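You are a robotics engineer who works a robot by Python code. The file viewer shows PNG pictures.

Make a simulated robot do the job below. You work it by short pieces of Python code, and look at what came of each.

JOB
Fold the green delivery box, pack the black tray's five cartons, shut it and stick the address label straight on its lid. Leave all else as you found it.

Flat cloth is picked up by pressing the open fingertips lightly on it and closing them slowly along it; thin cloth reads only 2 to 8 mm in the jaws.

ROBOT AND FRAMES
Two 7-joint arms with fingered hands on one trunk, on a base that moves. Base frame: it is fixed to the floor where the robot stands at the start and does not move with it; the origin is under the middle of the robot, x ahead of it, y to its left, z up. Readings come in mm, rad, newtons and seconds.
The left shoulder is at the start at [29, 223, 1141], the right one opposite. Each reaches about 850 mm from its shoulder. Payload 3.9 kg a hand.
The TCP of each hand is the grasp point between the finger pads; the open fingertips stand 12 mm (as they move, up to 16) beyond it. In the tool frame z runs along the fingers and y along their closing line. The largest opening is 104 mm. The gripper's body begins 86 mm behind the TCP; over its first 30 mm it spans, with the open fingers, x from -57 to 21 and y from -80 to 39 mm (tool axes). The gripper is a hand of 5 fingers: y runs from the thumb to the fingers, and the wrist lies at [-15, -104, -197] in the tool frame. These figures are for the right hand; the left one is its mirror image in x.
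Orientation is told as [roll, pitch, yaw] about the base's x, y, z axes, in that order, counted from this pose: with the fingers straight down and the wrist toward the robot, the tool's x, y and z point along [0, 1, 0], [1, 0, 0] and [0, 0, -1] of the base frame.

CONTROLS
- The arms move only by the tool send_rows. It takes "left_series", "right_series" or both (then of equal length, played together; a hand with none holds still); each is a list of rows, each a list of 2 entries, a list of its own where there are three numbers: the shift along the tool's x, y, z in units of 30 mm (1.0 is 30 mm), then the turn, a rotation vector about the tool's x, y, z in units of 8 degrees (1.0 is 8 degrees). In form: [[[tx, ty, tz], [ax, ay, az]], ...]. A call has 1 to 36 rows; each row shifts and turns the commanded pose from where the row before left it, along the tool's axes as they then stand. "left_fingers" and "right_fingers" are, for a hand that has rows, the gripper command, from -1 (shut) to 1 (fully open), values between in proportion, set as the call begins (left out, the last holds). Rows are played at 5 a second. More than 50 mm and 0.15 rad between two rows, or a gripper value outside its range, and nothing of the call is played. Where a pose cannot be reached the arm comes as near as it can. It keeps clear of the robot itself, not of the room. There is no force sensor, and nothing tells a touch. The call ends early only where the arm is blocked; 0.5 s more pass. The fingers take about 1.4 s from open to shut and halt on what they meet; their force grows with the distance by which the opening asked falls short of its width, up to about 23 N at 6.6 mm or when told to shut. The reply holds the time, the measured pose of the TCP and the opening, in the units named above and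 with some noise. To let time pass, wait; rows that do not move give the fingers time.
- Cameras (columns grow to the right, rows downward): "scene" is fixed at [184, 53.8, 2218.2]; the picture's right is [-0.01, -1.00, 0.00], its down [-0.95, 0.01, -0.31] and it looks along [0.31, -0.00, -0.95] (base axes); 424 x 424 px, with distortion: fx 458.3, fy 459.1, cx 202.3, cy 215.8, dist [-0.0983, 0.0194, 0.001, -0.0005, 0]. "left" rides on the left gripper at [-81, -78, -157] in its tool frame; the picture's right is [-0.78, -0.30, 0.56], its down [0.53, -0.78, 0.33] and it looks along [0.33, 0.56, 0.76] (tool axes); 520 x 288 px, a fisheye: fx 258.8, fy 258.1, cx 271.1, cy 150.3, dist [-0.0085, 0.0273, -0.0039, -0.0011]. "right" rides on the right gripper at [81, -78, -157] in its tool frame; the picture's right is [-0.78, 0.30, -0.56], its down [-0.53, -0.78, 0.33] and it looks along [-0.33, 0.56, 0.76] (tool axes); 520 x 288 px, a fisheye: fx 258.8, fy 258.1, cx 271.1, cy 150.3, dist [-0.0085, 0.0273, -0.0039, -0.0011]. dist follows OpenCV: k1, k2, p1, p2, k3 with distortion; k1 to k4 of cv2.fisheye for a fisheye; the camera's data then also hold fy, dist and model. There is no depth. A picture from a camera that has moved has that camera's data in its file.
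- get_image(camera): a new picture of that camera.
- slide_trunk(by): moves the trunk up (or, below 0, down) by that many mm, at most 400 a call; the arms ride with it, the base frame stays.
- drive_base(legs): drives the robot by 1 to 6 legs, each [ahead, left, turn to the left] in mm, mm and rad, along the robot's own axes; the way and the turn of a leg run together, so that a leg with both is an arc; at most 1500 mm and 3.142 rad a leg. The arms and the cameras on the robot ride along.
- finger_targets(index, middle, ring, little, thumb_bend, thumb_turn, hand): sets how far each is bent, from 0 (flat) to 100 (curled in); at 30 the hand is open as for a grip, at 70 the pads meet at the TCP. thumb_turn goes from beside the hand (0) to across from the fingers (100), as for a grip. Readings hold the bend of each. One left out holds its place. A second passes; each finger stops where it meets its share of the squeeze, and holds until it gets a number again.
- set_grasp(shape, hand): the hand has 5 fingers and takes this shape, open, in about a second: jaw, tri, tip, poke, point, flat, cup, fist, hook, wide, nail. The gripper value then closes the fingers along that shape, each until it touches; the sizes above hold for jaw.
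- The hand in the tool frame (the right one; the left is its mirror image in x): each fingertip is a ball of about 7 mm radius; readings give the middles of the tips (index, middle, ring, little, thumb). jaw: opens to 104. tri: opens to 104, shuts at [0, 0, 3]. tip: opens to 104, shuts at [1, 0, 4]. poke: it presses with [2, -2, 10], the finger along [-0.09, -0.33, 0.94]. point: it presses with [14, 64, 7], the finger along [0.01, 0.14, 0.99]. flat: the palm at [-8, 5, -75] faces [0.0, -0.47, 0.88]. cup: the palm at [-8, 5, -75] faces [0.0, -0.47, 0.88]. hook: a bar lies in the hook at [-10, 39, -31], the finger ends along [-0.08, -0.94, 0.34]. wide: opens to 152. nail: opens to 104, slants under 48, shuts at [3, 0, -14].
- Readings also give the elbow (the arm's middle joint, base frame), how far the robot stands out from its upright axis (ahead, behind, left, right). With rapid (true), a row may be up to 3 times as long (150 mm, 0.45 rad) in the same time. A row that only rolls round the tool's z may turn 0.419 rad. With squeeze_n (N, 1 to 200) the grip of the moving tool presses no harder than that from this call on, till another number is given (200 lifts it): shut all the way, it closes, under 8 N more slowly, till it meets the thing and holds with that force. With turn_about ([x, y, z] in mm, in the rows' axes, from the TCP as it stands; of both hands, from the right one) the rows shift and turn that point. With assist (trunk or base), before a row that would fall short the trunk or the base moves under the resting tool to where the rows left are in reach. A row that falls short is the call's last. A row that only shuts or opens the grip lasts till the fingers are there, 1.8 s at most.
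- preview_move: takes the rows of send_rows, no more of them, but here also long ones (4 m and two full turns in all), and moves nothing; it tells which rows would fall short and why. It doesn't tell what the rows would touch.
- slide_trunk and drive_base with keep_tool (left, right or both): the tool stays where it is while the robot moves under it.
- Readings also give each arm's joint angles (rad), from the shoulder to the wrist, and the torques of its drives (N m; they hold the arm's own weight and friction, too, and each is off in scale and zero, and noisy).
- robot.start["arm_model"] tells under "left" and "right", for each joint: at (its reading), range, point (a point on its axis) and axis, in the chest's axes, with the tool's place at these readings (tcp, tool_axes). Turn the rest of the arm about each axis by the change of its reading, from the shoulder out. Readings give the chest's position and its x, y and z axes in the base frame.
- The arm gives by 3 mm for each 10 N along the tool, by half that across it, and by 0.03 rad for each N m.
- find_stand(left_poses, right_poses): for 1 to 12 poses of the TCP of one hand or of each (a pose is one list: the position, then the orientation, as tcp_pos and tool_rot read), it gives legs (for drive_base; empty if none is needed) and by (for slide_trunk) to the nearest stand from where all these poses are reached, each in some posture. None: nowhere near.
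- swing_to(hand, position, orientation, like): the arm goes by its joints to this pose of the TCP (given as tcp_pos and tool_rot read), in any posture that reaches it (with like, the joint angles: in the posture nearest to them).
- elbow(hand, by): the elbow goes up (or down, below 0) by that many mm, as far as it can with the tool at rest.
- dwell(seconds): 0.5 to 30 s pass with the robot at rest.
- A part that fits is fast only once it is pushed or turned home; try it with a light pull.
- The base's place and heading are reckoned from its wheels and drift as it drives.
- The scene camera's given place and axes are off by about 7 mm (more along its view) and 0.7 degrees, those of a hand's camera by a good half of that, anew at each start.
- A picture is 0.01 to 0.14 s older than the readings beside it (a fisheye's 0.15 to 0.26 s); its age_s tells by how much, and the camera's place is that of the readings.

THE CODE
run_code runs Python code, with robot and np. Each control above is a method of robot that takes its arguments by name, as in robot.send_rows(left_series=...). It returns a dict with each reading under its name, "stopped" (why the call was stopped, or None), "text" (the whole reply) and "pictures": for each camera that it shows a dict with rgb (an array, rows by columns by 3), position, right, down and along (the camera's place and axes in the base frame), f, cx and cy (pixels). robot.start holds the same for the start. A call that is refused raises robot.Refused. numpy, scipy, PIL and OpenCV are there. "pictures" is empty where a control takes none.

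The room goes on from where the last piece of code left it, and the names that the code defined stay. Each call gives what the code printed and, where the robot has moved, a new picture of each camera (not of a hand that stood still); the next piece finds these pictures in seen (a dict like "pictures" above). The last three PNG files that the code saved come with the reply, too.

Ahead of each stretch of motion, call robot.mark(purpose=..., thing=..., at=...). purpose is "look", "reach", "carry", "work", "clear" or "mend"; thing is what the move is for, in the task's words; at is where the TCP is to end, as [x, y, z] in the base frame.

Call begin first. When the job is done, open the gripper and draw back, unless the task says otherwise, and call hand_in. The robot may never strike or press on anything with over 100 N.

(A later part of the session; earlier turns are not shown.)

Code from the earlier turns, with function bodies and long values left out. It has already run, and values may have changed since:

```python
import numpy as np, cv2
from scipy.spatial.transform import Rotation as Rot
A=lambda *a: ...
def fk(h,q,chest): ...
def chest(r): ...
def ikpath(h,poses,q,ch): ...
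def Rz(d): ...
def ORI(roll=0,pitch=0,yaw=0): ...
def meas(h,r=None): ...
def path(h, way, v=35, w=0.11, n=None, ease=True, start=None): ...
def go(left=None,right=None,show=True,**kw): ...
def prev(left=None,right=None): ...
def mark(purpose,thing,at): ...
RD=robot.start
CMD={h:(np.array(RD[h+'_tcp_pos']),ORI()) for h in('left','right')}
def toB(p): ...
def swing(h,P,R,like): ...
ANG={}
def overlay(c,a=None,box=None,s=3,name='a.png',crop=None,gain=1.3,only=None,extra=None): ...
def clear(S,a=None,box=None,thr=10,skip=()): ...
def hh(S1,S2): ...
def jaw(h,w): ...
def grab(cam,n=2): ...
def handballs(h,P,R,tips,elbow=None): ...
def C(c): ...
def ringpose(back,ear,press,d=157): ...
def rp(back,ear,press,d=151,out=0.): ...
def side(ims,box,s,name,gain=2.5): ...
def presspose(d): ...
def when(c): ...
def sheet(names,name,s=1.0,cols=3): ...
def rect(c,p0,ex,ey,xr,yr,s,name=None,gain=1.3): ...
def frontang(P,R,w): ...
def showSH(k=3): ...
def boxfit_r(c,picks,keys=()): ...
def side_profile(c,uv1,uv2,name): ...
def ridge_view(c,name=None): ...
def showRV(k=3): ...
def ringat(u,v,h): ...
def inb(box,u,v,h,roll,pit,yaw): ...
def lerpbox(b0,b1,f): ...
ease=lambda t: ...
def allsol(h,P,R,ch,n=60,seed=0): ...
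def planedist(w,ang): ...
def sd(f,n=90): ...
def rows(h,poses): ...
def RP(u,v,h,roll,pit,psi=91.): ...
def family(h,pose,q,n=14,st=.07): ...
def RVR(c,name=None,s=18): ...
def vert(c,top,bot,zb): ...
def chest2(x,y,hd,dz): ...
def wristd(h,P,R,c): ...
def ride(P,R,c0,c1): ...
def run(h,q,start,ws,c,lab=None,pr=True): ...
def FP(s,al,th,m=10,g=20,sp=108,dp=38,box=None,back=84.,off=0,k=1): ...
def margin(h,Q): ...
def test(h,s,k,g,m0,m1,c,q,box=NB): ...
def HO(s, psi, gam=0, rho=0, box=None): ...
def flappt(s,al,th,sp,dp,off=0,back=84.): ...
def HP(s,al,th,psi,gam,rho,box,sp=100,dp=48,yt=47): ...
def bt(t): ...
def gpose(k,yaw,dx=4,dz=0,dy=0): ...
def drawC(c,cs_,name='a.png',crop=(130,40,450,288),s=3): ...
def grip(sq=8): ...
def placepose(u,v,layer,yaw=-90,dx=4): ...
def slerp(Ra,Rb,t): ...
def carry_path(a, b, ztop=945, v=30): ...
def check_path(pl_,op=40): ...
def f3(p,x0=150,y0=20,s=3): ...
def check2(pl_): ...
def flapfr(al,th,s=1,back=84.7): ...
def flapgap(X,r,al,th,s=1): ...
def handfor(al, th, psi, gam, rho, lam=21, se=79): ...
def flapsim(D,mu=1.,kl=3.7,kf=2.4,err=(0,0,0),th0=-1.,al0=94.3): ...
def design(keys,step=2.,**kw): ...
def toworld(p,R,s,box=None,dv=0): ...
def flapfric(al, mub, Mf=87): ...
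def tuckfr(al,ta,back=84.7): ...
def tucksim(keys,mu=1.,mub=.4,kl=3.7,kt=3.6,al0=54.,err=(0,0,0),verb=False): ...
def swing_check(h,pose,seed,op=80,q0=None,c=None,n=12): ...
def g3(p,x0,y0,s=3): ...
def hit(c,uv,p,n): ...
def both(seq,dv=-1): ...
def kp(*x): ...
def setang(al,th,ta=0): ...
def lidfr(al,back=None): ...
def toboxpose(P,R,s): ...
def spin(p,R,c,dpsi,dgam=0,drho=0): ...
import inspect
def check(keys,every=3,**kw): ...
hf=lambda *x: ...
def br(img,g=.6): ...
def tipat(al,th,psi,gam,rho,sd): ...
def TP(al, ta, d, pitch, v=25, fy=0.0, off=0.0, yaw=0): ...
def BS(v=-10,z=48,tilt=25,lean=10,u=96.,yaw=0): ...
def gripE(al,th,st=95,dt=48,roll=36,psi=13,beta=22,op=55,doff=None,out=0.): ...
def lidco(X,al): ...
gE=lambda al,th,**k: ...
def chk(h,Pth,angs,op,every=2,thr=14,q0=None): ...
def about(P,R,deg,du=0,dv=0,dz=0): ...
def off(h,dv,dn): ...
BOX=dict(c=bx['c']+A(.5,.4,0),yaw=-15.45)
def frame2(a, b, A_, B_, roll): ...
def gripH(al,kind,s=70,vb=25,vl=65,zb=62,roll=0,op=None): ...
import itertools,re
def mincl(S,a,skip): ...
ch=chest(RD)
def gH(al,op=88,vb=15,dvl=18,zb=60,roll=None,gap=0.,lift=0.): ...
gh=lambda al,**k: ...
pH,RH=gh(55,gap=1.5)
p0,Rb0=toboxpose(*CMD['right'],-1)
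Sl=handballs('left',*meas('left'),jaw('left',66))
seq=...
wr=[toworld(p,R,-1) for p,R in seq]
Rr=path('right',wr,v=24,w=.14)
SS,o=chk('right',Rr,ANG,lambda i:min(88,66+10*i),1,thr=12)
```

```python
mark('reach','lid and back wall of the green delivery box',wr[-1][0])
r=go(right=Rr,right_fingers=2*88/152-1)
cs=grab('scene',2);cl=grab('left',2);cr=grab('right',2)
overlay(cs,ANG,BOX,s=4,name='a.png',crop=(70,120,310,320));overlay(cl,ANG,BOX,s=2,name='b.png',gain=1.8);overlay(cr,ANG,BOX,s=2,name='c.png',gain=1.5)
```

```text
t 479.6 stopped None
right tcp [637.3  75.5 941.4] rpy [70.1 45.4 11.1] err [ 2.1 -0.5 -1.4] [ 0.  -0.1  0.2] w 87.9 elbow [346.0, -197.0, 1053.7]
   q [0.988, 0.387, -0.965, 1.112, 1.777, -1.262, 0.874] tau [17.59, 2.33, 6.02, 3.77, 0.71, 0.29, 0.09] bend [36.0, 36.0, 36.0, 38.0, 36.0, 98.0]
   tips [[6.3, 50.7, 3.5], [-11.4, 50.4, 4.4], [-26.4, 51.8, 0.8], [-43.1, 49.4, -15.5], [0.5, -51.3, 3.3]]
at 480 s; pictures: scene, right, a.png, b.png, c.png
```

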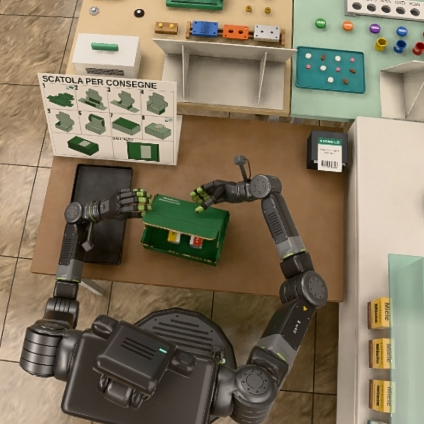

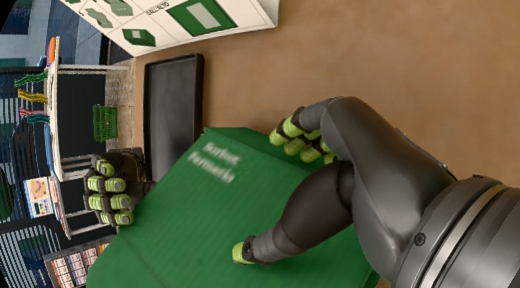

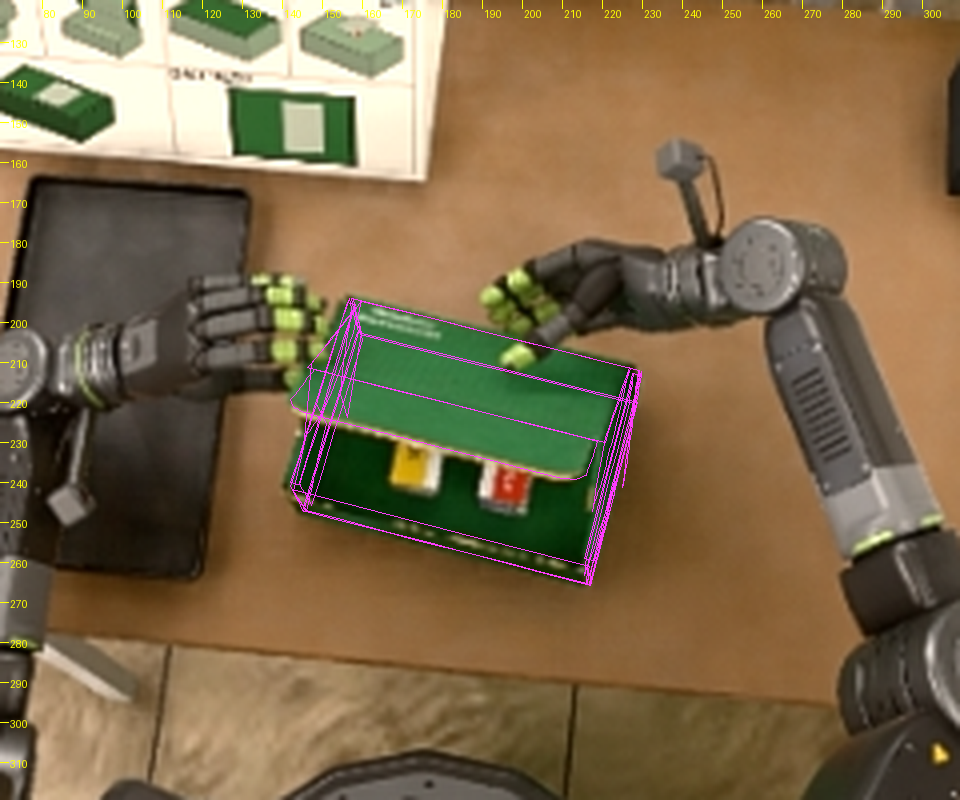

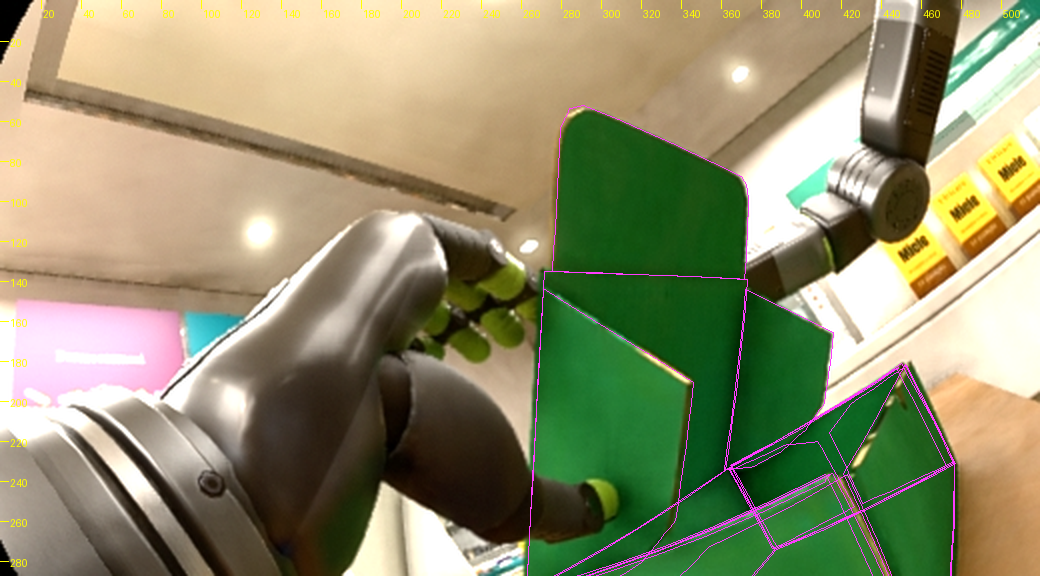

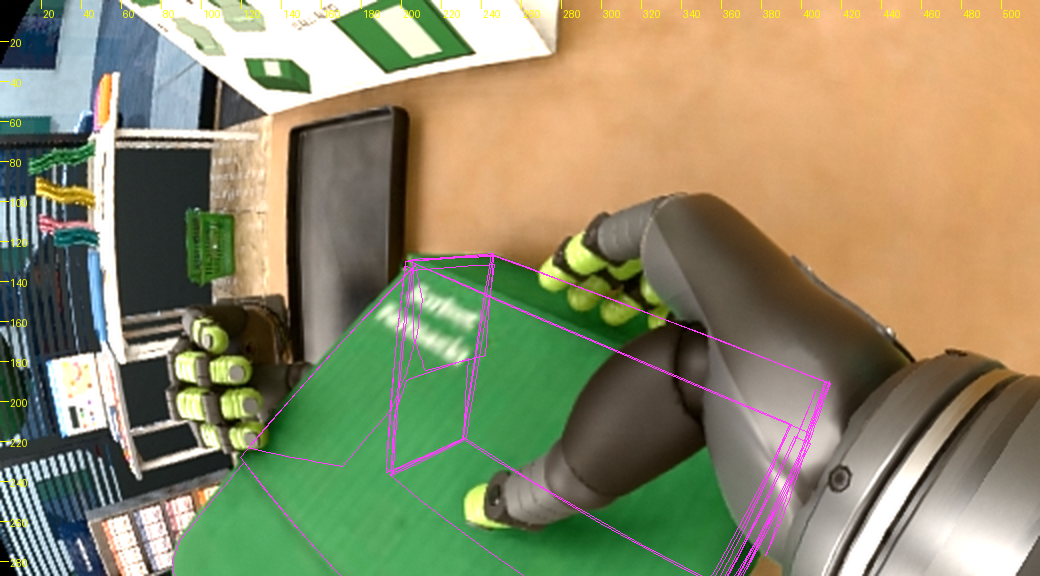

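```python
p0,Rb0=toboxpose(*CMD['left'],1);RT=ORI(0,-65,0);print(p0.round(),np.degrees(Rot.from_matrix(RT@Rb0.T).magnitude()))
seq=[(A(-4,136,162),slerp(Rb0,RT,.08)),(A(-58,142,218),slerp(Rb0,RT,.42)),(A(-108,78,260),slerp(Rb0,RT,.8)),(A(-104,5,268),RT),(A(-90,-20,266),RT)]
wl=[toworld(p,R,1) for p,R in seq]
L=path('left',wl,v=30,w=.13);print(len(L))
SS,o=chk('left',L,setang(51,88.5),lambda i:60 if i<3 else 46,1,thr=22)
print([clear(S,setang(57,88.5),thr=15) for S in SS])
p_=prev(L,None)
# the fold, previewed after it
fold=[TP(55,ta,51+ta*.06,np.interp(ta,[0,20,100],[65,65,92]),v=-20) for ta in (0,15,30,45,60,75,90,100)]
o2=ikpath('left',fold,o[-1][0],ch)
for x,W in zip(o2,fold): print(toB(W[0]).round(),x[0].round(2),x[2].round(),(W[0]+W[1]@A(15,-104,-197)).round())
F=path('left',fold,v=25,w=.14,start=L[-1]);print(len(F));p_=prev(L+F,None)
```

```text
[  1. 113. 146.] 72.97441922990843
14
l 0 [ -3. 130. 157.] [ 0.17  0.29  0.09  1.49  2.23 -1.34 -1.57] 0.0 [296. 477. 912.] lid/indexT:4 flapL/indexT:4 tuck/indexT:10 lid/index2:11 flapL/index2:12 tuck/index2:15 lid/middleT:17 flapL/middleT:17 flapL/thumbT:21 
l 1 [ -6. 139. 168.] [ 0.11  0.29  0.13  1.59  2.22 -1.26 -1.53] 0.0 [279. 483. 909.] lid/indexT:15 flapL/indexT:17 tuck/indexT:19 lid/index2:22 
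l 2 [-15. 144. 181.] [ 0.03  0.29  0.17  1.73  2.18 -1.15 -1.49] 0.0 [254. 487. 906.]  
l 3 [-30. 145. 195.] [-0.07  0.27  0.21  1.9   2.12 -1.02 -1.44] 0.0 [221. 490. 904.]  
l 4 [-48. 144. 210.] [-0.19  0.24  0.24  2.08  2.03 -0.88 -1.37] 0.0 [184. 490. 904.] tuck/indexT:22 
l 5 [-65. 139. 224.] [-0.29  0.21  0.24  2.25  1.9  -0.73 -1.3 ] 0.0 [148. 486. 908.] tuck/indexT:21 
l 6 [-82. 125. 238.] [-0.4   0.14  0.18  2.42  1.66 -0.58 -1.18] 0.0 [110. 471. 914.]  
l 7 [-97. 105. 250.] [-0.48 -0.    0.09  2.48  1.54 -0.51 -1.27] 15.1 [ 74. 430. 921.]  
l 8 [-106.   84.  258.] [-0.58 -0.21 -0.04  2.48  1.57 -0.47 -1.59] 31.4 [ 35. 366. 943.]  
l 9 [-110.   63.  263.] [-0.71 -0.37 -0.25  2.48  1.59 -0.36 -1.92] 33.6 [  1. 318. 979.]  
l 10 [-109.   38.  266.] [-0.76 -0.37 -0.53  2.48  1.56 -0.09 -2.17] 23.2 [-13. 316. 992.]  
l 11 [-106.   14.  268.] [-0.67 -0.29 -0.71  2.48  1.76  0.2  -2.48] 8.5 [  5. 336. 970.]  
l 12 [-100.   -4.  268.] [-0.62 -0.28 -0.77  2.47  1.84  0.29 -2.58] 0.0 [ 18. 335. 960.]  
l 13 [-90. -20. 266.] [-0.6  -0.33 -0.78  2.41  1.79  0.28 -2.56] 0.0 [ 22. 317. 962.]  
['flapL/indexT:2 lid/indexT:4 lid/middleT:9 flapL/middleT:9 lid/index2:10 tuck/indexT:10 flapL/index2:10 lid/middle2:15 tuck/index2:15 flapL/middle2:15', 'lid/indexT:11 flapL/indexT:13', '', '', '', '', '', '', '', '', '', '', '', '']
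14 rows: left hand would fall short: row 8, 9, 10, 11, 12, 13 (row 8: joint 4 at its end (1 is at the shoulder); short by 9.0 mm and 0.035 rad; another posture of the arm reaches the last pose; with assist the robot looks for a place from which the rows are in reach)
left fingertips at the last pose, as now bent (base frame): [[499.0, 101.0, 1123.0], [504.0, 118.0, 1122.0], [505.0, 135.0, 1124.0], [500.0, 151.0, 1132.0], [467.0, 115.0, 1049.0]]
[-38. -20. 242.] [-0.41 -0.34 -0.64  2.27  1.92  0.31 -2.56] [ 75. 305. 934.] [ 321.  173. 1053.]
[-49. -20. 234.] [-0.49 -0.37 -0.63  2.27  1.83  0.23 -2.49] [ 53. 302. 946.] [ 311.  175. 1045.]
[-57. -20. 222.] [-0.39 -0.16 -0.7   2.23  1.45  0.4  -2.  ] [ 85. 360. 917.] [ 304.  177. 1021.]
[-62. -20. 209.] [-0.29  0.01 -0.78  2.16  1.23  0.58 -1.68] [123. 407. 901.] [302. 178. 988.]
[-64. -20. 195.] [-0.21  0.11 -0.84  2.06  1.09  0.74 -1.47] [153. 433. 896.] [305. 177. 954.]
[-61. -20. 180.] [-0.14  0.16 -0.89  1.95  0.98  0.87 -1.3 ] [179. 446. 894.] [313. 175. 921.]
[-55. -20. 167.] [-0.07  0.19 -0.92  1.82  0.89  0.99 -1.17] [203. 448. 893.] [326. 171. 890.]
[-50. -20. 158.] [-0.02  0.19 -0.94  1.73  0.84  1.07 -1.1 ] [218. 445. 893.] [338. 168. 870.]
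8
22 rows: left hand would fall short: row 8, 9, 10, 11, 12, 13 (row 8: joint 4 at its end (1 is at the shoulder); short by 9.0 mm and 0.035 rad; another posture of the arm reaches the last pose; with assist the robot looks for a place from which the rows are in reach)
left fingertips at the last pose, as now bent (base frame): [[520.0, 94.0, 1021.0], [526.0, 111.0, 1021.0], [527.0, 129.0, 1020.0], [519.0, 145.0, 1023.0], [525.0, 99.0, 939.0]]
at 480 s; pictures: scene
```

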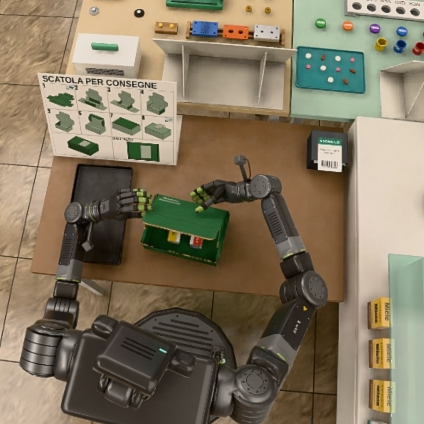

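```python
import io,contextlib
def qprev(L,Rr=None):
    with contextlib.redirect_stdout(io.StringIO()): p_=prev(L,Rr)
    return p_['text'].split('\n')[0][:230]
def variant(f,zs=0):
    seq=[(A(-2,137,160),slerp(Rb0,RT,f[0])),(A(-58,140,212),slerp(Rb0,RT,f[1])),(A(-92,70,252),slerp(Rb0,RT,f[2])),(A(-94,0,260),slerp(Rb0,RT,f[3])),(A(-84,-24,262),RT)]
    wl=[toworld(p,R,1) for p,R in seq];return path('left',wl,v=30,w=.13)
for f in ((.03,.15,.3,.6),(.03,.2,.42,.72),(.05,.28,.55,.82)):
    L=variant(f);F=path('left',fold,v=25,w=.14,start=L[-1]);print(f,len(L),qprev(L+F))
    o=ikpath('left',L,RD['left_joint angles'],ch)
    print('  wd',[wristd('left',*W,ch) for W in L]);print('  ',[x[0].round(2).tolist() for x in o[-7::2]],o[-1][2].round())
    print('  ',[clear(handballs('left',*W,jaw('left',46)),setang(al,88.5),thr=14) for W in L[2:] for al in (50,56)])
```

```text
(0.03, 0.15, 0.3, 0.6) 16 every row is in reach
  wd [507, 494, 468, 432, 396, 358, 320, 288, 260, 242, 237, 238, 244, 253, 263, 274]
   [[-0.4, -0.09, -0.17, 2.48, 1.2, -0.58, -1.1], [-0.58, -0.35, -0.4, 2.48, 0.89, -0.44, -1.26], [-0.63, -0.37, -0.62, 2.46, 0.11, -0.21, -0.73], [-0.6, -0.37, -0.76, 2.38, -1.33, -0.24, 0.56]] [ 21. 306. 965.]
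   ['', '', '', '', '', '', '', '', '', '', '', '', '', '', '', '', '', '', '', '', '', '', '', '', '', '', '', '']
(0.03, 0.2, 0.42, 0.72) 15 left hand would fall short: row 10, 11, 12, 13 (row 10: joint 4 at its end (1 is at the shoulder); short by 19.0 mm and 0.105 rad; another posture of the arm reaches the last pose; with assist the robot looks for a place from whic
  wd [508, 494, 466, 426, 384, 341, 298, 264, 241, 231, 232, 240, 250, 262, 274]
   [[-0.39, -0.01, -0.07, 2.48, 1.34, -0.58, -1.11], [-0.58, -0.32, -0.37, 2.48, 0.98, -0.42, -1.31], [-0.64, -0.37, -0.61, 2.47, 0.16, -0.21, -0.78], [-0.6, -0.37, -0.76, 2.38, -1.33, -0.24, 0.56]] [ 21. 306. 965.]
   ['', '', '', '', '', '', '', '', '', '', '', '', '', '', '', '', '', '', '', '', '', '', '', '', '', '']
(0.05, 0.28, 0.55, 0.82) 13 left hand would fall short: row 8, 9, 10, 11, 12, 13 (row 8: joint 4 at its end (1 is at the shoulder); short by 7.0 mm and 0.035 rad; another posture of the arm reaches the last pose; with assist the robot looks for a place from 
  wd [504, 485, 449, 399, 351, 301, 257, 232, 224, 231, 243, 258, 274]
   [[-0.37, 0.1, 0.08, 2.45, 1.54, -0.62, -1.12], [-0.53, -0.21, -0.24, 2.48, 1.18, -0.42, -1.32], [-0.66, -0.37, -0.57, 2.48, 0.36, -0.22, -0.95], [-0.6, -0.37, -0.76, 2.38, -1.33, -0.24, 0.55]] [ 21. 306. 965.]
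   ['', '', '', '', '', '', '', '', '', '', '', '', '', '', '', '', '', '', '', '', '', '']
at 480 s; pictures: scene
```

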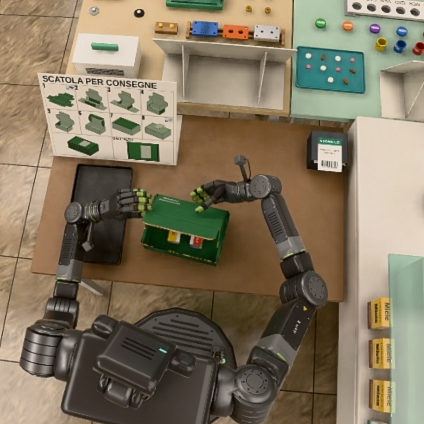

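```python
R2_=ORI(0,-88,0);RT=ORI(0,-68,0)
def variant(f):
    seq=[(A(-2,137,160),slerp(Rb0,R2_,f[0])),(A(-56,140,206),slerp(Rb0,R2_,f[1])),(A(-90,72,246),slerp(Rb0,R2_,f[2])),(A(-93,2,257),slerp(Rb0,ORI(0,-80,0),f[3])),(A(-84,-22,262),RT)]
    wl=[toworld(p,R,1) for p,R in seq];return path('left',wl,v=30,w=.13),wl
fold=[TP(55,ta,51+ta*.06,np.interp(ta,[0,20,100],[68,68,92]),v=-20) for ta in (0,15,30,45,60,75,90,100)]
for f in ((.04,.2,.42,.72),(.06,.3,.55,.82)):
    L,wl=variant(f);F=path('left',fold,v=25,w=.14,start=L[-1]);print(f,len(L),qprev(L+F))
    o=ikpath('left',L,RD['left_joint angles'],ch)
    print('  wd',[wristd('left',*W,ch) for W in L]);print('  ',[x[0].round(2).tolist() for x in o[-7::2]],o[-1][2].round())
    print('  ',[clear(handballs('left',*W,jaw('left',46)),setang(al,88.5),thr=14) for W in L[2:] for al in (50,56)])
    print('  zmin',[round(min(c[2]-r_ for n_,c,r_ in handballs('left',*W,jaw('left',46)))) for W in L])
```

```text
(0.04, 0.2, 0.42, 0.72) 15 left hand would fall short: row 11, 12, 13, 14, 15, 19, 21, 22 (row 11: the arm would meet the robot's body; short by 7.0 mm and 0.052 rad; another posture of the arm reaches the last pose; with assist the robot looks for a place 
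  wd [507, 494, 466, 429, 393, 355, 320, 295, 277, 270, 270, 272, 274, 277, 279]
   [[-0.46, -0.16, -0.07, 2.38, 1.75, -0.65, -1.69], [-0.62, -0.37, -0.32, 2.4, 1.61, -0.46, -1.97], [-0.66, -0.37, -0.56, 2.38, 1.65, -0.14, -2.24], [-0.62, -0.37, -0.72, 2.36, 1.5, 0.16, -2.26]] [ 17. 308. 968.]
   ['', '', '', '', '', '', '', '', '', '', '', '', '', '', '', '', '', '', '', '', '', '', '', '', '', '']
  zmin [876, 886, 898, 912, 925, 937, 947, 953, 959, 966, 973, 983, 994, 1006, 1018]
(0.06, 0.3, 0.55, 0.82) 14 left hand would fall short: row 10, 11, 12, 13, 17, 19, 20, 21 (row 10: the arm would meet the robot's body; short by 15.0 mm and 0.07 rad; another posture of the arm reaches the last pose; with assist the robot looks for a place 
  wd [505, 489, 457, 414, 375, 338, 306, 285, 274, 274, 277, 278, 279, 279]
   [[-0.45, -0.19, 0.04, 2.35, 1.88, -0.72, -1.76], [-0.64, -0.37, -0.29, 2.38, 1.78, -0.48, -2.13], [-0.67, -0.37, -0.54, 2.37, 2.01, -0.17, -2.61], [-0.58, -0.33, -0.74, 2.36, 1.55, 0.22, -2.29]] [ 27. 319. 957.]
   ['', '', '', '', '', '', '', '', '', '', '', '', '', '', '', '', '', '', '', '', '', '', '', '']
  zmin [876, 885, 896, 909, 920, 932, 941, 948, 955, 964, 974, 987, 1002, 1018]
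at 480 s; pictures: scene
```

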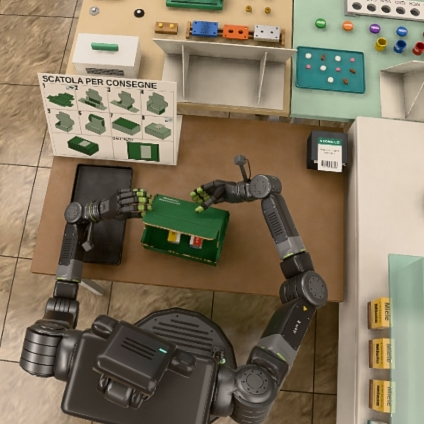

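```python
chR=ch
Wt=toworld(A(-86,-20,262),RT,1)
fam=family('left',Wt,ikpath('left',[Wt]*3,A(.5,.48,-1.3,2.35,2.0,1.42,-1.88) if False else np.array([.5,.48,-1.3,2.35,2.0,1.42,-1.88]),ch)[-1][0],n=6,st=.06)
for x in fam: print(x[0].round(2),round(x[1],1),x[2].round())
W1=toworld(A(-8,140,165),slerp(Rb0,RT,.05),1);q1=ikpath('left',[W1]*2,RD['left_joint angles'],ch)[-1][0];print(q1.round(2))
def jpath(h,qs,n=12,op=46,angs=(50,56)):
    out=[]
    for qa,qb in zip(qs,qs[1:]):
        for t in np.linspace(0,1,n+1)[1:]:
            q=qa+(qb-qa)*t;f_=fk(h,q,ch);el=ikpath(h,[(f_[0],f_[1])],q,ch)[0][2];S=handballs(h,f_[0],f_[1],jaw(h,op),el);out.append((f_[0],f_[1]))
            print(round(t,2),toB(f_[0]).round(),el.round(),[clear(S,setang(al,88.5),thr=20) for al in angs])
    return out
for x in (fam[2],fam[5]): print(x[0].round(2));_=jpath('left',[q1,x[0]],n=10)
```

```text
[ 0.93  0.27 -1.81  2.37  2.04  1.98 -1.89] 0.0 [ 469.  414. 1020.]
[ 0.93  0.27 -1.81  2.37  2.04  1.98 -1.89] 0.0 [ 469.  414. 1020.]
[ 0.87  0.28 -1.76  2.37  2.01  1.92 -1.93] 0.0 [ 458.  421. 1006.]
[ 0.77  0.3  -1.68  2.37  1.96  1.82 -1.97] 0.0 [436. 430. 984.]
[ 0.66  0.31 -1.59  2.37  1.92  1.72 -2.01] 0.0 [412. 437. 963.]
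[ 0.55  0.3  -1.51  2.37  1.88  1.61 -2.05] 0.0 [386. 442. 945.]
[ 0.34  0.27 -1.34  2.37  1.82  1.4  -2.11] 0.0 [327. 446. 915.]
[ 0.23  0.25 -1.26  2.37  1.79  1.29 -2.14] 0.0 [295. 444. 904.]
[ 0.13  0.21 -1.18  2.37  1.76  1.18 -2.16] 0.0 [262. 439. 896.]
[ 0.03  0.16 -1.11  2.37  1.74  1.06 -2.19] 0.0 [229. 432. 892.]
[-0.07  0.11 -1.04  2.37  1.71  0.94 -2.21] 0.0 [195. 422. 891.]
[-0.17  0.05 -0.97  2.37  1.69  0.82 -2.23] 0.0 [161. 410. 893.]
[ 0.16  0.31  0.11  1.52  2.25 -1.34 -1.54]
[ 0.87  0.28 -1.76  2.37  2.01  1.92 -1.93]
0.1 [ 40.  84. 196.] [314. 476. 917.] ['lid/thumb:10 flapL/thumb:10 lid/thumbT:17', 'lid/thumb:0 flapL/thumb:1 lid/thumbT:8 flapL/thumbT:16']
0.2 [ 70.  31. 228.] [334. 467. 922.] ['lid/palm:17 tuck/palm:20', 'tuck/palm:10 lid/palm:11 flapL/palm:14 lid/bulb:15 tuck/bulb:15 flapL/bulb:19']
0.3 [ 84. -16. 258.] [353. 459. 929.] ['tuck/wrist:-16 lid/wrist:-8 flapL/wrist:-3 tuck/stalk:2 tuck/palm:10 tuck/cam:17 lid/palm:19', 'tuck/wrist:-28 lid/wrist:-15 tuck/palm:-8 flapL/wrist:-8 lid/palm:11 flapL/palm:18']
0.4 [ 82. -55. 285.] [370. 451. 937.] ['tuck/wrist:-43 tuck/stalk:-2 tuck/cam:12 lid/wrist:13 tuck/palm:16 tuck/fore:16', 'tuck/wrist:-39 tuck/palm:-5 lid/wrist:11']
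0.5 [ 68. -82. 305.] [387. 444. 946.] ['tuck/wrist:-29 tuck/palm:10', 'tuck/wrist:-29 tuck/palm:-8']
0.6 [ 44. -96. 316.] [403. 438. 956.] ['tuck/wrist:-1 tuck/palm:17', 'tuck/wrist:7 tuck/palm:9']
0.7 [ 14. -98. 317.] [418. 432. 967.] ['', '']
0.8 [-19. -85. 307.] [432. 428. 979.] ['', 'tuck/thumb:12 tuck/thumbT:18']
0.9 [-53. -59. 288.] [445. 424. 992.] ['tuck/thumbT:4 tuck/thumb:7', 'tuck/thumbT:8 tuck/thumb:16']
1.0 [-86. -20. 262.] [ 458.  421. 1006.] ['', '']
[ 0.55  0.3  -1.51  2.37  1.88  1.61 -2.05]
0.1 [ 32.  91. 182.] [305. 479. 914.] ['lid/thumb:0 flapL/thumb:0 lid/thumbT:2 flapL/thumbT:7', 'lid/thumb:-8 lid/thumbT:-7 flapL/thumb:-7 flapL/thumbT:3']
0.2 [ 59.  45. 201.] [316. 473. 916.] ['lid/bulb:5 flapL/bulb:5 tuck/bulb:11 lid/thumb:13 flapL/thumb:13 lid/palm:15 tuck/palm:16 flapL/palm:17', 'lid/bulb:-8 flapL/bulb:-8 lid/thumb:0 tuck/bulb:0 flapL/thumb:1 tuck/palm:6 lid/palm:7 flapL/palm:12 tuck/thumb:14']
0.3 [ 73.   4. 221.] [326. 468. 919.] ['tuck/palm:-13 lid/wrist:-10 lid/palm:-9 tuck/wrist:-8 flapL/wrist:-7 flapL/palm:-2', 'tuck/palm:-13 lid/palm:-5 lid/wrist:-5 flapL/wrist:-5 tuck/wrist:-2 flapL/palm:-1 lid/bulb:8 tuck/bulb:9 lid/thumb:17 tuck/thumb:19']
0.4 [ 74. -29. 241.] [336. 463. 922.] ['tuck/wrist:-41 tuck/palm:-16 lid/wrist:-10 flapL/wrist:-1 lid/palm:9', 'tuck/wrist:-22 tuck/palm:-15 lid/wrist:-5 lid/palm:3 flapL/wrist:3 flapL/palm:12 tuck/bulb:15 lid/bulb:18']
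0.5 [ 64. -53. 260.] [345. 458. 925.] ['tuck/wrist:-33 tuck/palm:-15 lid/wrist:18', 'tuck/palm:-17 tuck/wrist:-11 tuck/bulb:12']
0.6 [ 44. -67. 275.] [354. 454. 929.] ['tuck/palm:-15 tuck/wrist:-11', 'tuck/palm:-9 tuck/bulb:-1 tuck/wrist:10 tuck/thumb:10']
0.7 [ 17. -70. 285.] [362. 450. 932.] ['tuck/bulb:8 tuck/thumb:14 tuck/palm:19', 'tuck/bulb:-5 tuck/thumb:-5']
0.8 [-15. -63. 286.] [370. 447. 936.] ['tuck/thumb:8 tuck/bulb:18', 'tuck/thumb:-5 tuck/thumbT:10']
0.9 [-50. -46. 278.] [378. 445. 941.] ['tuck/thumb:-3 tuck/thumbT:-2', 'tuck/thumbT:8 tuck/thumb:14']
1.0 [-86. -20. 262.] [386. 442. 945.] ['', '']
at 480 s; pictures: none, as the robot has not moved
```

```python
def variant2(pm,yw,a3,zz=205):
    Rm=ORI(0,-pm,yw);Ra=ORI(0,-pm,yw/3)
    seq=[(A(-2,138,162),slerp(Rb0,Rm,.1)),(A(-30,165,zz-10),slerp(Rb0,Rm,.55)),(A(a3,140,zz+12),Rm),(A(-90,60,248),slerp(Ra,RT,.4)),(A(-86,-20,262),RT)]
    wl=[toworld(p,R,1) for p,R in seq];return path('left',wl,v=30,w=.13),wl
for pm,yw,a3 in itertools.product((95,85,72),(-20,0),(-65,)):
    L,wl=variant2(pm,yw,a3);F=path('left',fold,v=25,w=.14,start=L[-1]);print(pm,yw,a3,len(L),qprev(L+F)[:150])
    o=ikpath('left',L,RD['left_joint angles'],ch)
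    print('  wd',min(wristd('left',*W,ch) for W in L),[x[0].round(2).tolist() for x in o[-7::3]],o[-1][2].round())
```

```text
95 -20 -65 16 left hand would fall short: row 11, 13, 14, 15, 16, 18, 19, 20, 21, 22, 23, 24 (row 11: the arm would meet the robot's body; short by 19.0 mm and 0.07
  wd 275 [[-0.45, -0.37, 0.17, 2.17, 2.25, -0.84, -2.24], [-0.68, -0.37, -0.36, 2.36, 2.3, -0.35, -2.78], [-0.6, -0.33, -0.74, 2.37, 1.55, 0.21, -2.29]] [ 24. 319. 959.]
95 0 -65 23 left hand would fall short: row 13, 18, 19, 20, 21, 22, 23, 24, 26, 27, 28, 29, 30, 31 (row 13: the arm would meet the robot's body; short by 9.0 mm a
  wd 275 [[-0.62, -0.37, -0.17, 2.28, 2.47, -0.55, -2.81], [-0.69, -0.37, -0.45, 2.37, 2.41, -0.26, -2.97], [-0.59, -0.32, -0.74, 2.37, 1.55, 0.22, -2.29]] [ 25. 321. 958.]
85 -20 -65 16 left hand would fall short: row 12, 13, 14, 15, 16, 22, 23, 24 (row 12: the arm would meet the robot's body; short by 25.0 mm and 0.07 rad; another po
  wd 264 [[-0.5, -0.37, 0.13, 2.31, 1.98, -0.69, -2.01], [-0.7, -0.37, -0.41, 2.42, 2.06, -0.22, -2.57], [-0.53, -0.26, -0.77, 2.37, 1.57, 0.32, -2.28]] [ 42. 338. 942.]
85 0 -65 22 left hand would fall short: row 12, 17, 18, 19, 20, 21, 22, 25, 26, 27, 28, 29, 30 (row 12: the arm would meet the robot's body; short by 7.0 mm and 0
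  wd 268 [[-0.65, -0.37, -0.19, 2.36, 2.27, -0.39, -2.63], [-0.7, -0.37, -0.49, 2.4, 2.37, -0.16, -2.96], [-0.52, -0.25, -0.77, 2.37, 1.58, 0.33, -2.28]] [ 45. 340. 940.]
72 -20 -65 16 left hand would fall short: row 13 (row 13: the arm would meet the robot's body; short by 15.0 mm and 0.017 rad; another posture of the arm reaches th
  wd 239 [[-0.52, -0.18, 0.02, 2.47, 1.42, -0.41, -1.43], [-0.7, -0.37, -0.46, 2.48, 1.11, -0.13, -1.67], [-0.64, -0.37, -0.72, 2.37, 1.5, 0.15, -2.26]] [ 14. 309. 970.]
72 0 -65 22 left hand would fall short: row 17 (row 17: the arm would meet the robot's body; short by 9.0 mm and 0.0 rad; another posture of the arm reaches the l
  wd 244 [[-0.67, -0.37, -0.26, 2.48, 1.48, -0.2, -1.89], [-0.7, -0.37, -0.54, 2.46, 1.2, -0.03, -1.83], [-0.64, -0.37, -0.72, 2.37, 1.5, 0.15, -2.26]] [ 14. 308. 970.]
at 480 s; pictures: scene
```

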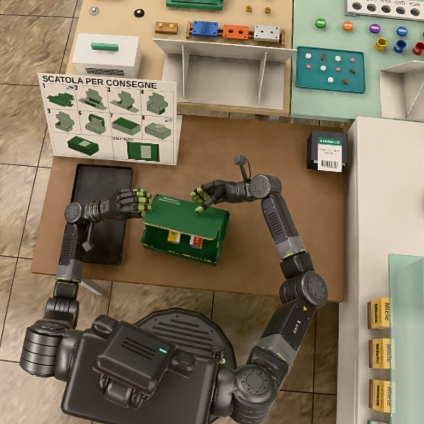

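```python
fam0=family('left',CMD['left'],RD['left_joint angles'],n=8,st=.07)
for f in ((.06,.3,.55,.82),):
    L,wl=variant(f)
    for x in fam0[:8:2]+fam0[8::2]:
        o=ikpath('left',L+path('left',fold,v=25,w=.14,start=L[-1]),x[0],ch);Qs=np.array([y[0] for y in o])
        print(x[0].round(2),x[2].round(),'->',o[len(L)-1][0].round(2),o[len(L)-1][2].round(),o[-1][2].round(),'maxstep',np.abs(np.diff(Qs,axis=0)).max().round(2),'err',round(max(y[1] for y in o),1))
Wt=toworld(A(-92,-20,262),RT,1)
for via,yw,pm in ((A(-105,120,235),-55,80),(A(-120,90,245),-55,80),(A(-125,40,250),-55,80)):
    Wv=toworld(via,ORI(0,-pm,yw),1);Lv=path('left',[toworld(A(-2,138,162),Rb0,1),toworld(A(-55,145,205),slerp(Rb0,ORI(0,-pm,yw),.5),1),Wv],v=30,w=.13)
    qv=ikpath('left',Lv,RD['left_joint angles'],ch)[-1][0];print(via,qv.round(2),qprev(Lv)[:80])
    qt=ikpath('left',[Wt]*3,np.array([.34,.27,-1.34,2.37,1.82,1.4,-2.11]),ch)[-1][0]
    _=jpath('left',[qv,qt],n=6)
```

```text
[ 0.33  0.65 -0.52  1.41  2.83 -1.15 -1.97] [345. 566. 970.] -> [-0.58 -0.33 -0.74  2.36  1.55  0.22 -2.29] [ 27. 319. 957.] [218. 445. 893.] maxstep 0.74 err 4.0
[ 0.33  0.65 -0.52  1.41  2.83 -1.15 -1.97] [345. 566. 970.] -> [-0.58 -0.33 -0.74  2.36  1.55  0.22 -2.29] [ 27. 319. 957.] [218. 445. 893.] maxstep 0.74 err 4.0
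[ 0.29  0.59 -0.41  1.41  2.72 -1.17 -1.9 ] [336. 553. 957.] -> [-0.58 -0.33 -0.74  2.36  1.55  0.22 -2.29] [ 27. 319. 957.] [218. 445. 893.] maxstep 0.74 err 4.0
[ 0.24  0.44 -0.18  1.41  2.47 -1.26 -1.74] [320. 515. 931.] -> [-0.58 -0.33 -0.74  2.36  1.55  0.22 -2.29] [ 27. 319. 957.] [218. 445. 893.] maxstep 0.74 err 4.0
[ 0.23  0.18  0.16  1.4   2.12 -1.48 -1.55] [308. 440. 908.] -> [-0.58 -0.33 -0.74  2.36  1.55  0.22 -2.29] [ 27. 319. 957.] [218. 445. 893.] maxstep 0.74 err 4.0
[ 0.28 -0.    0.39  1.4   1.89 -1.66 -1.46] [312. 385. 907.] -> [-0.58 -0.33 -0.74  2.36  1.55  0.22 -2.29] [ 27. 319. 957.] [218. 445. 893.] maxstep 0.74 err 4.0
[ 0.37 -0.16  0.63  1.4   1.68 -1.85 -1.42] [325. 332. 919.] -> [-0.58 -0.33 -0.74  2.36  1.55  0.22 -2.29] [ 27. 319. 957.] [218. 445. 893.] maxstep 0.74 err 4.0
[ 0.45 -0.25  0.79  1.4   1.54 -1.98 -1.41] [338. 302. 933.] -> [-0.58 -0.33 -0.74  2.36  1.55  0.22 -2.29] [ 27. 319. 957.] [218. 445. 893.] maxstep 0.74 err 4.0
[-105.  120.  235.] [-0.26  0.19  0.26  2.15  2.19 -1.03 -1.43] every row is in reach
0.17 [-51.  73. 267.] [188. 473. 898.] ['tuck/thumbT:-6 tuck/thumb:-6', 'tuck/thumbT:12 tuck/thumb:16']
0.33 [-21.  30. 292.] [217. 466. 896.] ['tuck/thumb:8 tuck/bulb:10', 'tuck/thumb:-5 tuck/thumbT:11 tuck/bulb:17']
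0.5 [-14.  -4. 306.] [246. 459. 897.] ['', 'tuck/thumb:9']
0.67 [-26. -26. 307.] [273. 453. 900.] ['', 'tuck/thumb:10 tuck/thumbT:14']
0.83 [-53. -32. 291.] [299. 449. 906.] ['tuck/thumbT:8 tuck/thumb:10', 'tuck/thumbT:7 tuck/thumb:16']
1.0 [-92. -20. 262.] [324. 446. 914.] ['', '']
[-120.   90.  245.] [-0.3   0.16  0.2   2.25  2.12 -0.97 -1.42] every row is in reach
0.17 [-69.  52. 281.] [173. 466. 898.] ['tuck/thumbT:1 tuck/thumb:6', 'tuck/thumbT:20']
0.33 [-40.  18. 307.] [205. 460. 895.] ['', 'tuck/thumbT:9 tuck/thumb:9']
0.5 [-30. -10. 319.] [237. 455. 895.] ['', '']
0.67 [-38. -27. 315.] [267. 451. 899.] ['', 'tuck/thumbT:17 tuck/thumb:18']
0.83 [-59. -32. 295.] [296. 448. 905.] ['tuck/thumbT:11 tuck/thumb:16', 'tuck/thumbT:14']
1.0 [-92. -20. 262.] [324. 446. 914.] ['', '']
[-125.   40.  250.] [-0.32  0.1   0.05  2.31  1.99 -0.88 -1.42] every row is in reach
0.17 [-82.  13. 291.] [163. 450. 897.] ['tuck/thumbT:17', '']
0.33 [-58. -10. 319.] [197. 448. 893.] ['', '']
0.5 [-48. -27. 330.] [231. 446. 894.] ['', '']
0.67 [-52. -37. 323.] [263. 445. 897.] ['', '']
0.83 [-67. -36. 299.] [294. 445. 904.] ['tuck/thumbT:17', '']
1.0 [-92. -20. 262.] [324. 446. 914.] ['', '']
at 480 s; pictures: scene
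```

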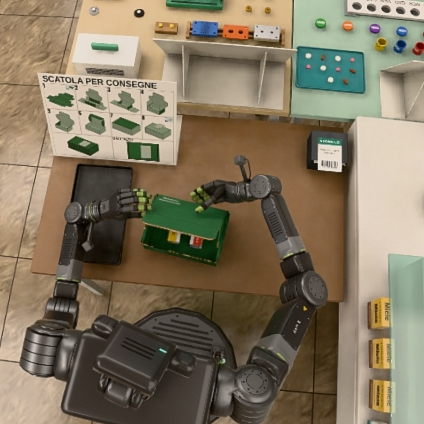

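```python
def swingeval(qv,qt,n=10,op=46):
    P=[];m=99
    for t in np.linspace(0,1,n+1):
        q=qv+(qt-qv)*t;f_=fk('left',q,ch);P.append(f_[0]);S=handballs('left',f_[0],f_[1],jaw('left',op))
        for al in (50,56):
            tx=clear(S,setang(al,88.5),thr=40);m=min([m]+[int(x.split(':')[1]) for x in tx.split()])
    return m,round(np.linalg.norm(np.diff(P,axis=0),axis=1).sum())
out=[]
Wt=toworld(A(-96,-20,262),RT,1)
qts=[ikpath('left',[Wt]*3,np.array(x),ch)[-1][0] for x in ([.34,.27,-1.34,2.37,1.82,1.4,-2.11],[.03,.16,-1.11,2.37,1.74,1.06,-2.19])]
for via,yw,pm in itertools.product((A(-115,20,250),A(-115,60,245),A(-130,0,250)),(-55,-42),(70,85)):
    Rv=ORI(0,-pm,yw);Lv=path('left',[toworld(A(-2,138,162),Rb0,1),toworld(A(-62,140,205),slerp(Rb0,Rv,.35),1),toworld(via,Rv,1)],v=30,w=.13)
    o=ikpath('left',Lv,RD['left_joint angles'],ch);qv=o[-1][0]
    print(via,yw,pm,qv.round(2),o[-1][2].round(),round(max(x[1] for x in o),1),[swingeval(qv,qt) for qt in qts])
```

```text
[-115.   20.  250.] -55 70 [-0.24  0.23 -0.06  2.39  1.67 -0.74 -1.1 ] [164. 486. 904.] 0.0 [(22, 219), (19, 157)]
[-115.   20.  250.] -55 85 [-0.3   0.01 -0.    2.23  2.02 -0.92 -1.54] [130. 420. 900.] 0.0 [(12, 217), (1, 155)]
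[-115.   20.  250.] -42 70 [-0.39  0.06 -0.09  2.48  1.43 -0.64 -1.13] [105. 442. 909.] 2.6 [(28, 240), (24, 173)]
[-115.   20.  250.] -42 85 [-0.44 -0.14 -0.03  2.32  1.93 -0.82 -1.69] [ 78. 383. 917.] 0.0 [(18, 217), (8, 150)]
[-115.   60.  245.] -55 70 [-0.27  0.28  0.08  2.36  1.84 -0.81 -1.17] [160. 505. 910.] 0.0 [(18, 228), (8, 169)]
[-115.   60.  245.] -55 85 [-0.29  0.06  0.11  2.2   2.12 -0.98 -1.52] [135. 438. 900.] 0.0 [(3, 243), (-8, 183)]
[-115.   60.  245.] -42 70 [-0.41  0.14  0.05  2.48  1.61 -0.67 -1.16] [107. 472. 914.] 0.0 [(24, 241), (19, 178)]
[-115.   60.  245.] -42 85 [-0.42 -0.08  0.1   2.3   2.03 -0.88 -1.65] [ 86. 401. 913.] 0.0 [(10, 243), (0, 178)]
[-130.    0.  250.] -55 70 [-0.29  0.19 -0.12  2.44  1.59 -0.73 -1.1 ] [146. 475. 904.] 0.0 [(25, 223), (22, 163)]
[-130.    0.  250.] -55 85 [-0.35 -0.03 -0.05  2.27  1.98 -0.91 -1.57] [110. 412. 905.] 0.0 [(21, 208), (10, 148)]
[-130.    0.  250.] -42 70 [-0.44  0.02 -0.16  2.48  1.44 -0.64 -1.24] [ 84. 430. 915.] 8.5 [(29, 227), (25, 164)]
[-130.    0.  250.] -42 85 [-0.5  -0.17 -0.09  2.34  1.9  -0.83 -1.74] [ 57. 374. 928.] 0.0 [(25, 207), (15, 141)]
at 480 s; pictures: none, as the robot has not moved
```

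```python
Rv=ORI(0,-70,-55)
wl=[toworld(A(2,136,164),Rb0,1),toworld(A(-62,140,208),slerp(Rb0,Rv,.35),1),toworld(A(-115,20,250),Rv,1)]
L=path('left',wl,v=32,w=.13);print(len(L))
print([clear(handballs('left',*W,jaw('left',46)),setang(al,88.5),thr=14) for W in L for al in (50,56)])
Q0=Rz(BOX['yaw']);tgt=(CMD['right'][0]+Q0@A(-2.5,0,1),CMD['right'][1])
Rr=path('right',[tgt],n=3);Rr=Rr+[Rr[-1]]*(len(L)-3)
t_=qprev(L,Rr);print(t_)
if 'every row is in reach' in t_:
    mark('reach','tuck flap of the green delivery box',toworld(A(-96,-20,262),RT,1)[0])
    r=go(left=L,right=Rr,left_fingers=2*46/104-1)
    cs=grab('scene',2);cl=grab('left',2);cr=grab('right',2);a=setang(54,88.5)
    overlay(cs,a,BOX,s=4,name='a.png',crop=(70,120,310,320));overlay(cl,a,BOX,s=2,name='b.png',gain=1.8);overlay(cr,a,BOX,s=2,name='c.png',gain=1.5)
```

```text
10
['lid/indexT:7 flapL/indexT:7 lid/index2:13 flapL/index2:13', 'flapL/indexT:3 lid/indexT:4 lid/index2:10 lid/middleT:10 flapL/index2:10 flapL/middleT:10 tuck/indexT:13', '', 'lid/indexT:13 flapL/indexT:14', '', '', '', '', '', '', '', '', '', '', '', '', '', '', '', '']
every row is in reach
t 482.6 stopped None
left tcp [ 469.4  157.9 1071.7] rpy [ -0.8 -70.5 -69.9] err [ 1.6 -0.  -0.6] [-0.5  0.1 -0.2] w 46.0 elbow [168.1, 500.3, 909.6]
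   q [-0.244, 0.283, -0.072, 2.388, 1.723, -0.691, -1.127] tau [4.14, 1.07, 1.02, 6.0, 0.7, 0.46, -0.09] bend [52.0, 52.0, 52.0, 52.0, 52.0, 100.0]
   tips [[-5.6, 29.0, 4.0], [11.3, 29.7, 4.2], [26.2, 30.5, 0.2], [42.3, 32.8, -11.6], [0.7, -30.8, 3.0]]
right tcp [632.8  75.3 942.4] rpy [70.1 45.6 11.1] err [ 0.  -1.3 -1.4] [-0.  -0.   0.2] w 88.0 elbow [346.3, -202.3, 1053.6]
   q [0.986, 0.396, -0.965, 1.133, 1.775, -1.262, 0.888] tau [16.59, 2.22, 5.7, 3.59, 0.63, 0.16, -0.02] bend [36.0, 36.0, 36.0, 38.0, 36.0, 98.0]
   tips [[6.3, 50.7, 3.5], [-11.4, 50.4, 4.4], [-26.4, 51.8, 0.8], [-43.1, 49.4, -15.5], [0.5, -51.3, 3.3]]
at 483 s; pictures: scene, right, left, a.png, b.png, c.png
```

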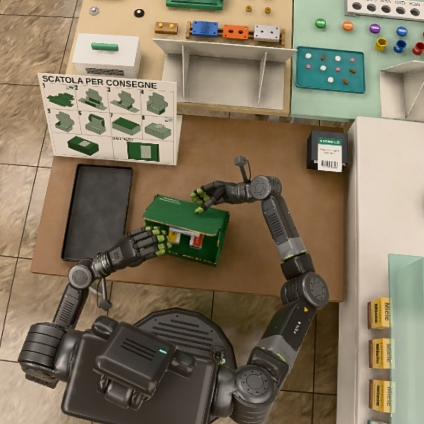

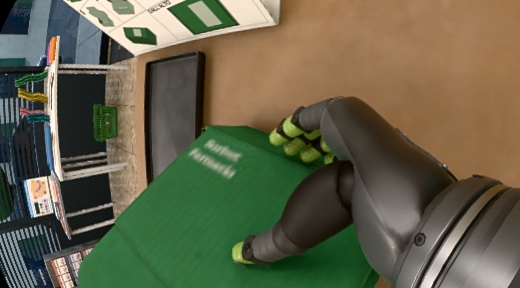

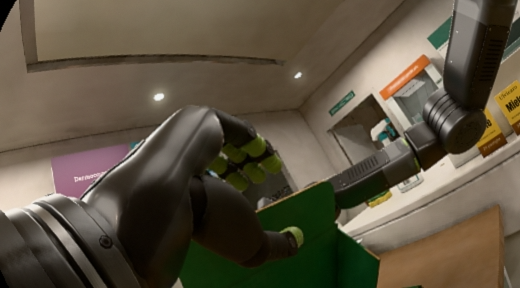

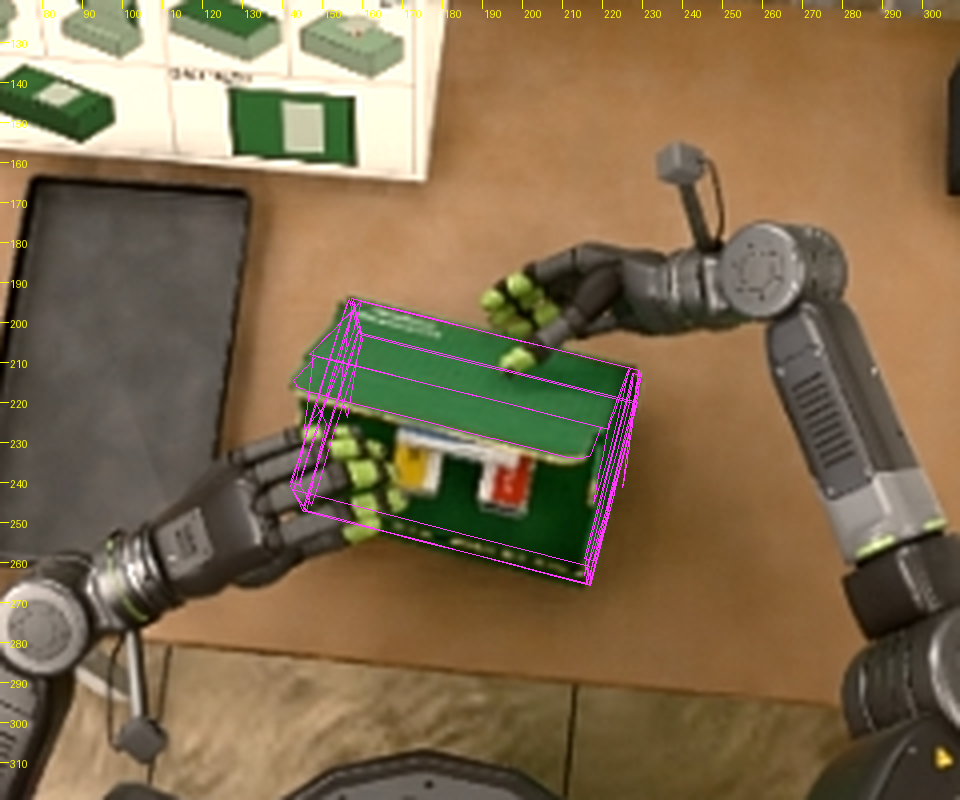

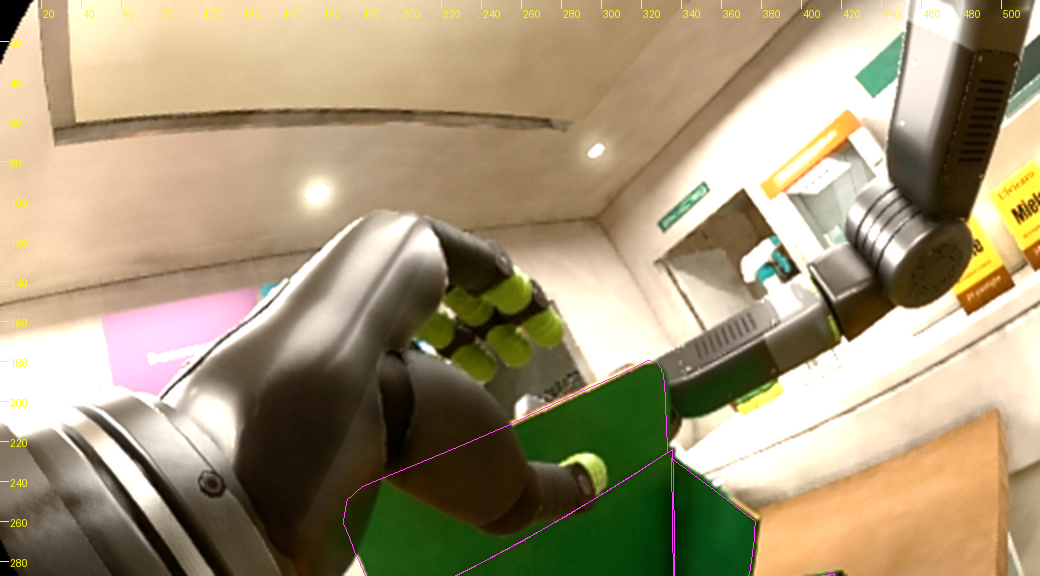

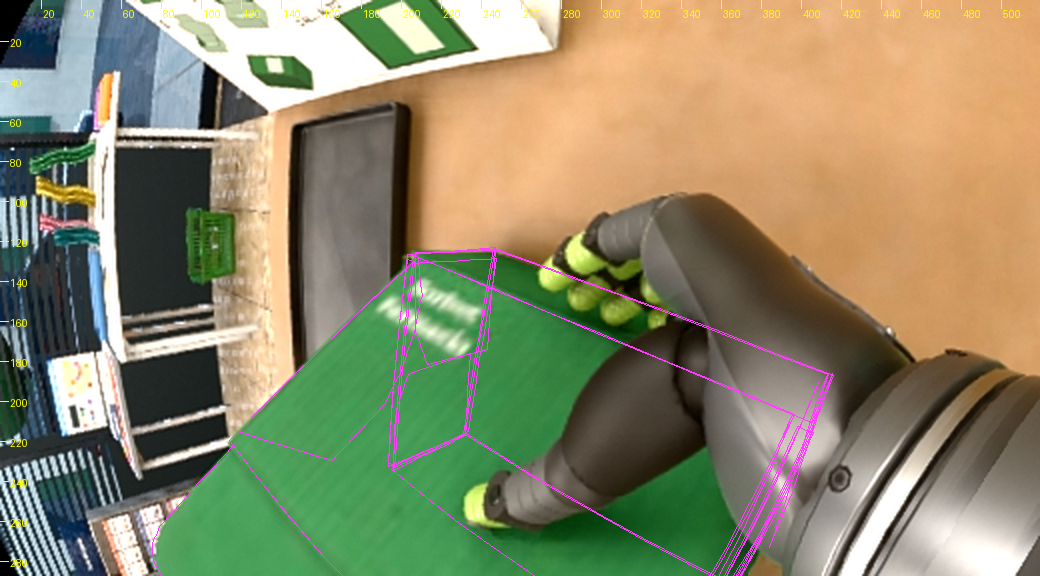

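```python
ANG.update(lid=180-88.5-53.6);ch=chest(RD);chR=ch
qv=np.array(RD['left_joint angles'])
for tp in (A(-88,-20,260),A(-96,-20,258)):
  Wt=toworld(tp,RT,1)
  for seed in ([.13,.21,-1.18,2.37,1.76,1.18,-2.16],[.03,.16,-1.11,2.37,1.74,1.06,-2.19]):
    x=ikpath('left',[Wt]*3,np.array(seed),ch)[-1];print(tp,x[0].round(2),x[2].round());_=jpath('left',[qv,x[0]],n=6,angs=(53.6,))
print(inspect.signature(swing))
```

```text
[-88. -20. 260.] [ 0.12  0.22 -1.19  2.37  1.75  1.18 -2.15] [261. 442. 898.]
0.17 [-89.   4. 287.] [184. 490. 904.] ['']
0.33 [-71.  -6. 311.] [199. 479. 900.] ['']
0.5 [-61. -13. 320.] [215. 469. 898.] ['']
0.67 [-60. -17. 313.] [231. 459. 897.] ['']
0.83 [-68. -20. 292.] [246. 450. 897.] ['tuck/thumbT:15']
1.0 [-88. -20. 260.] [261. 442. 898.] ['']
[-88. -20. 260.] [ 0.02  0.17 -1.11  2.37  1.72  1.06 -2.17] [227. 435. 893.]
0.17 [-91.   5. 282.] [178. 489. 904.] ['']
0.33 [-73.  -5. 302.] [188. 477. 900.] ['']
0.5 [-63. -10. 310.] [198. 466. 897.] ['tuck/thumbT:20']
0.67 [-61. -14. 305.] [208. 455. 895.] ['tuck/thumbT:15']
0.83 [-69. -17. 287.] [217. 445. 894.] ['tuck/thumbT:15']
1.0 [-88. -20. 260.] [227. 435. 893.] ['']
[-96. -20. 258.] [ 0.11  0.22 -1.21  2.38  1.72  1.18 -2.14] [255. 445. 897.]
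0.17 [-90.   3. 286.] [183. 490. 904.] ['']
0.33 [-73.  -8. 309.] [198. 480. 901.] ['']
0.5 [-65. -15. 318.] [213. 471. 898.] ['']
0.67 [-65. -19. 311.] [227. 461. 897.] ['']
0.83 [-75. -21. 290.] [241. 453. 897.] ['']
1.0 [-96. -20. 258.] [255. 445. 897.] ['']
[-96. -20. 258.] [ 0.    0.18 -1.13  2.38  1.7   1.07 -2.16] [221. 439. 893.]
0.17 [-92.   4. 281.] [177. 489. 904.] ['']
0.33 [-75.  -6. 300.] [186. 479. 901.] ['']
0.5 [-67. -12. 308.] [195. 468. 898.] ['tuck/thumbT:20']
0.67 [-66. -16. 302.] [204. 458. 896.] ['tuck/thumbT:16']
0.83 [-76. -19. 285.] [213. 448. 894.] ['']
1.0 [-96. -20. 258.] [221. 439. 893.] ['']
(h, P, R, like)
at 483 s; pictures: none, as the robot has not moved
```

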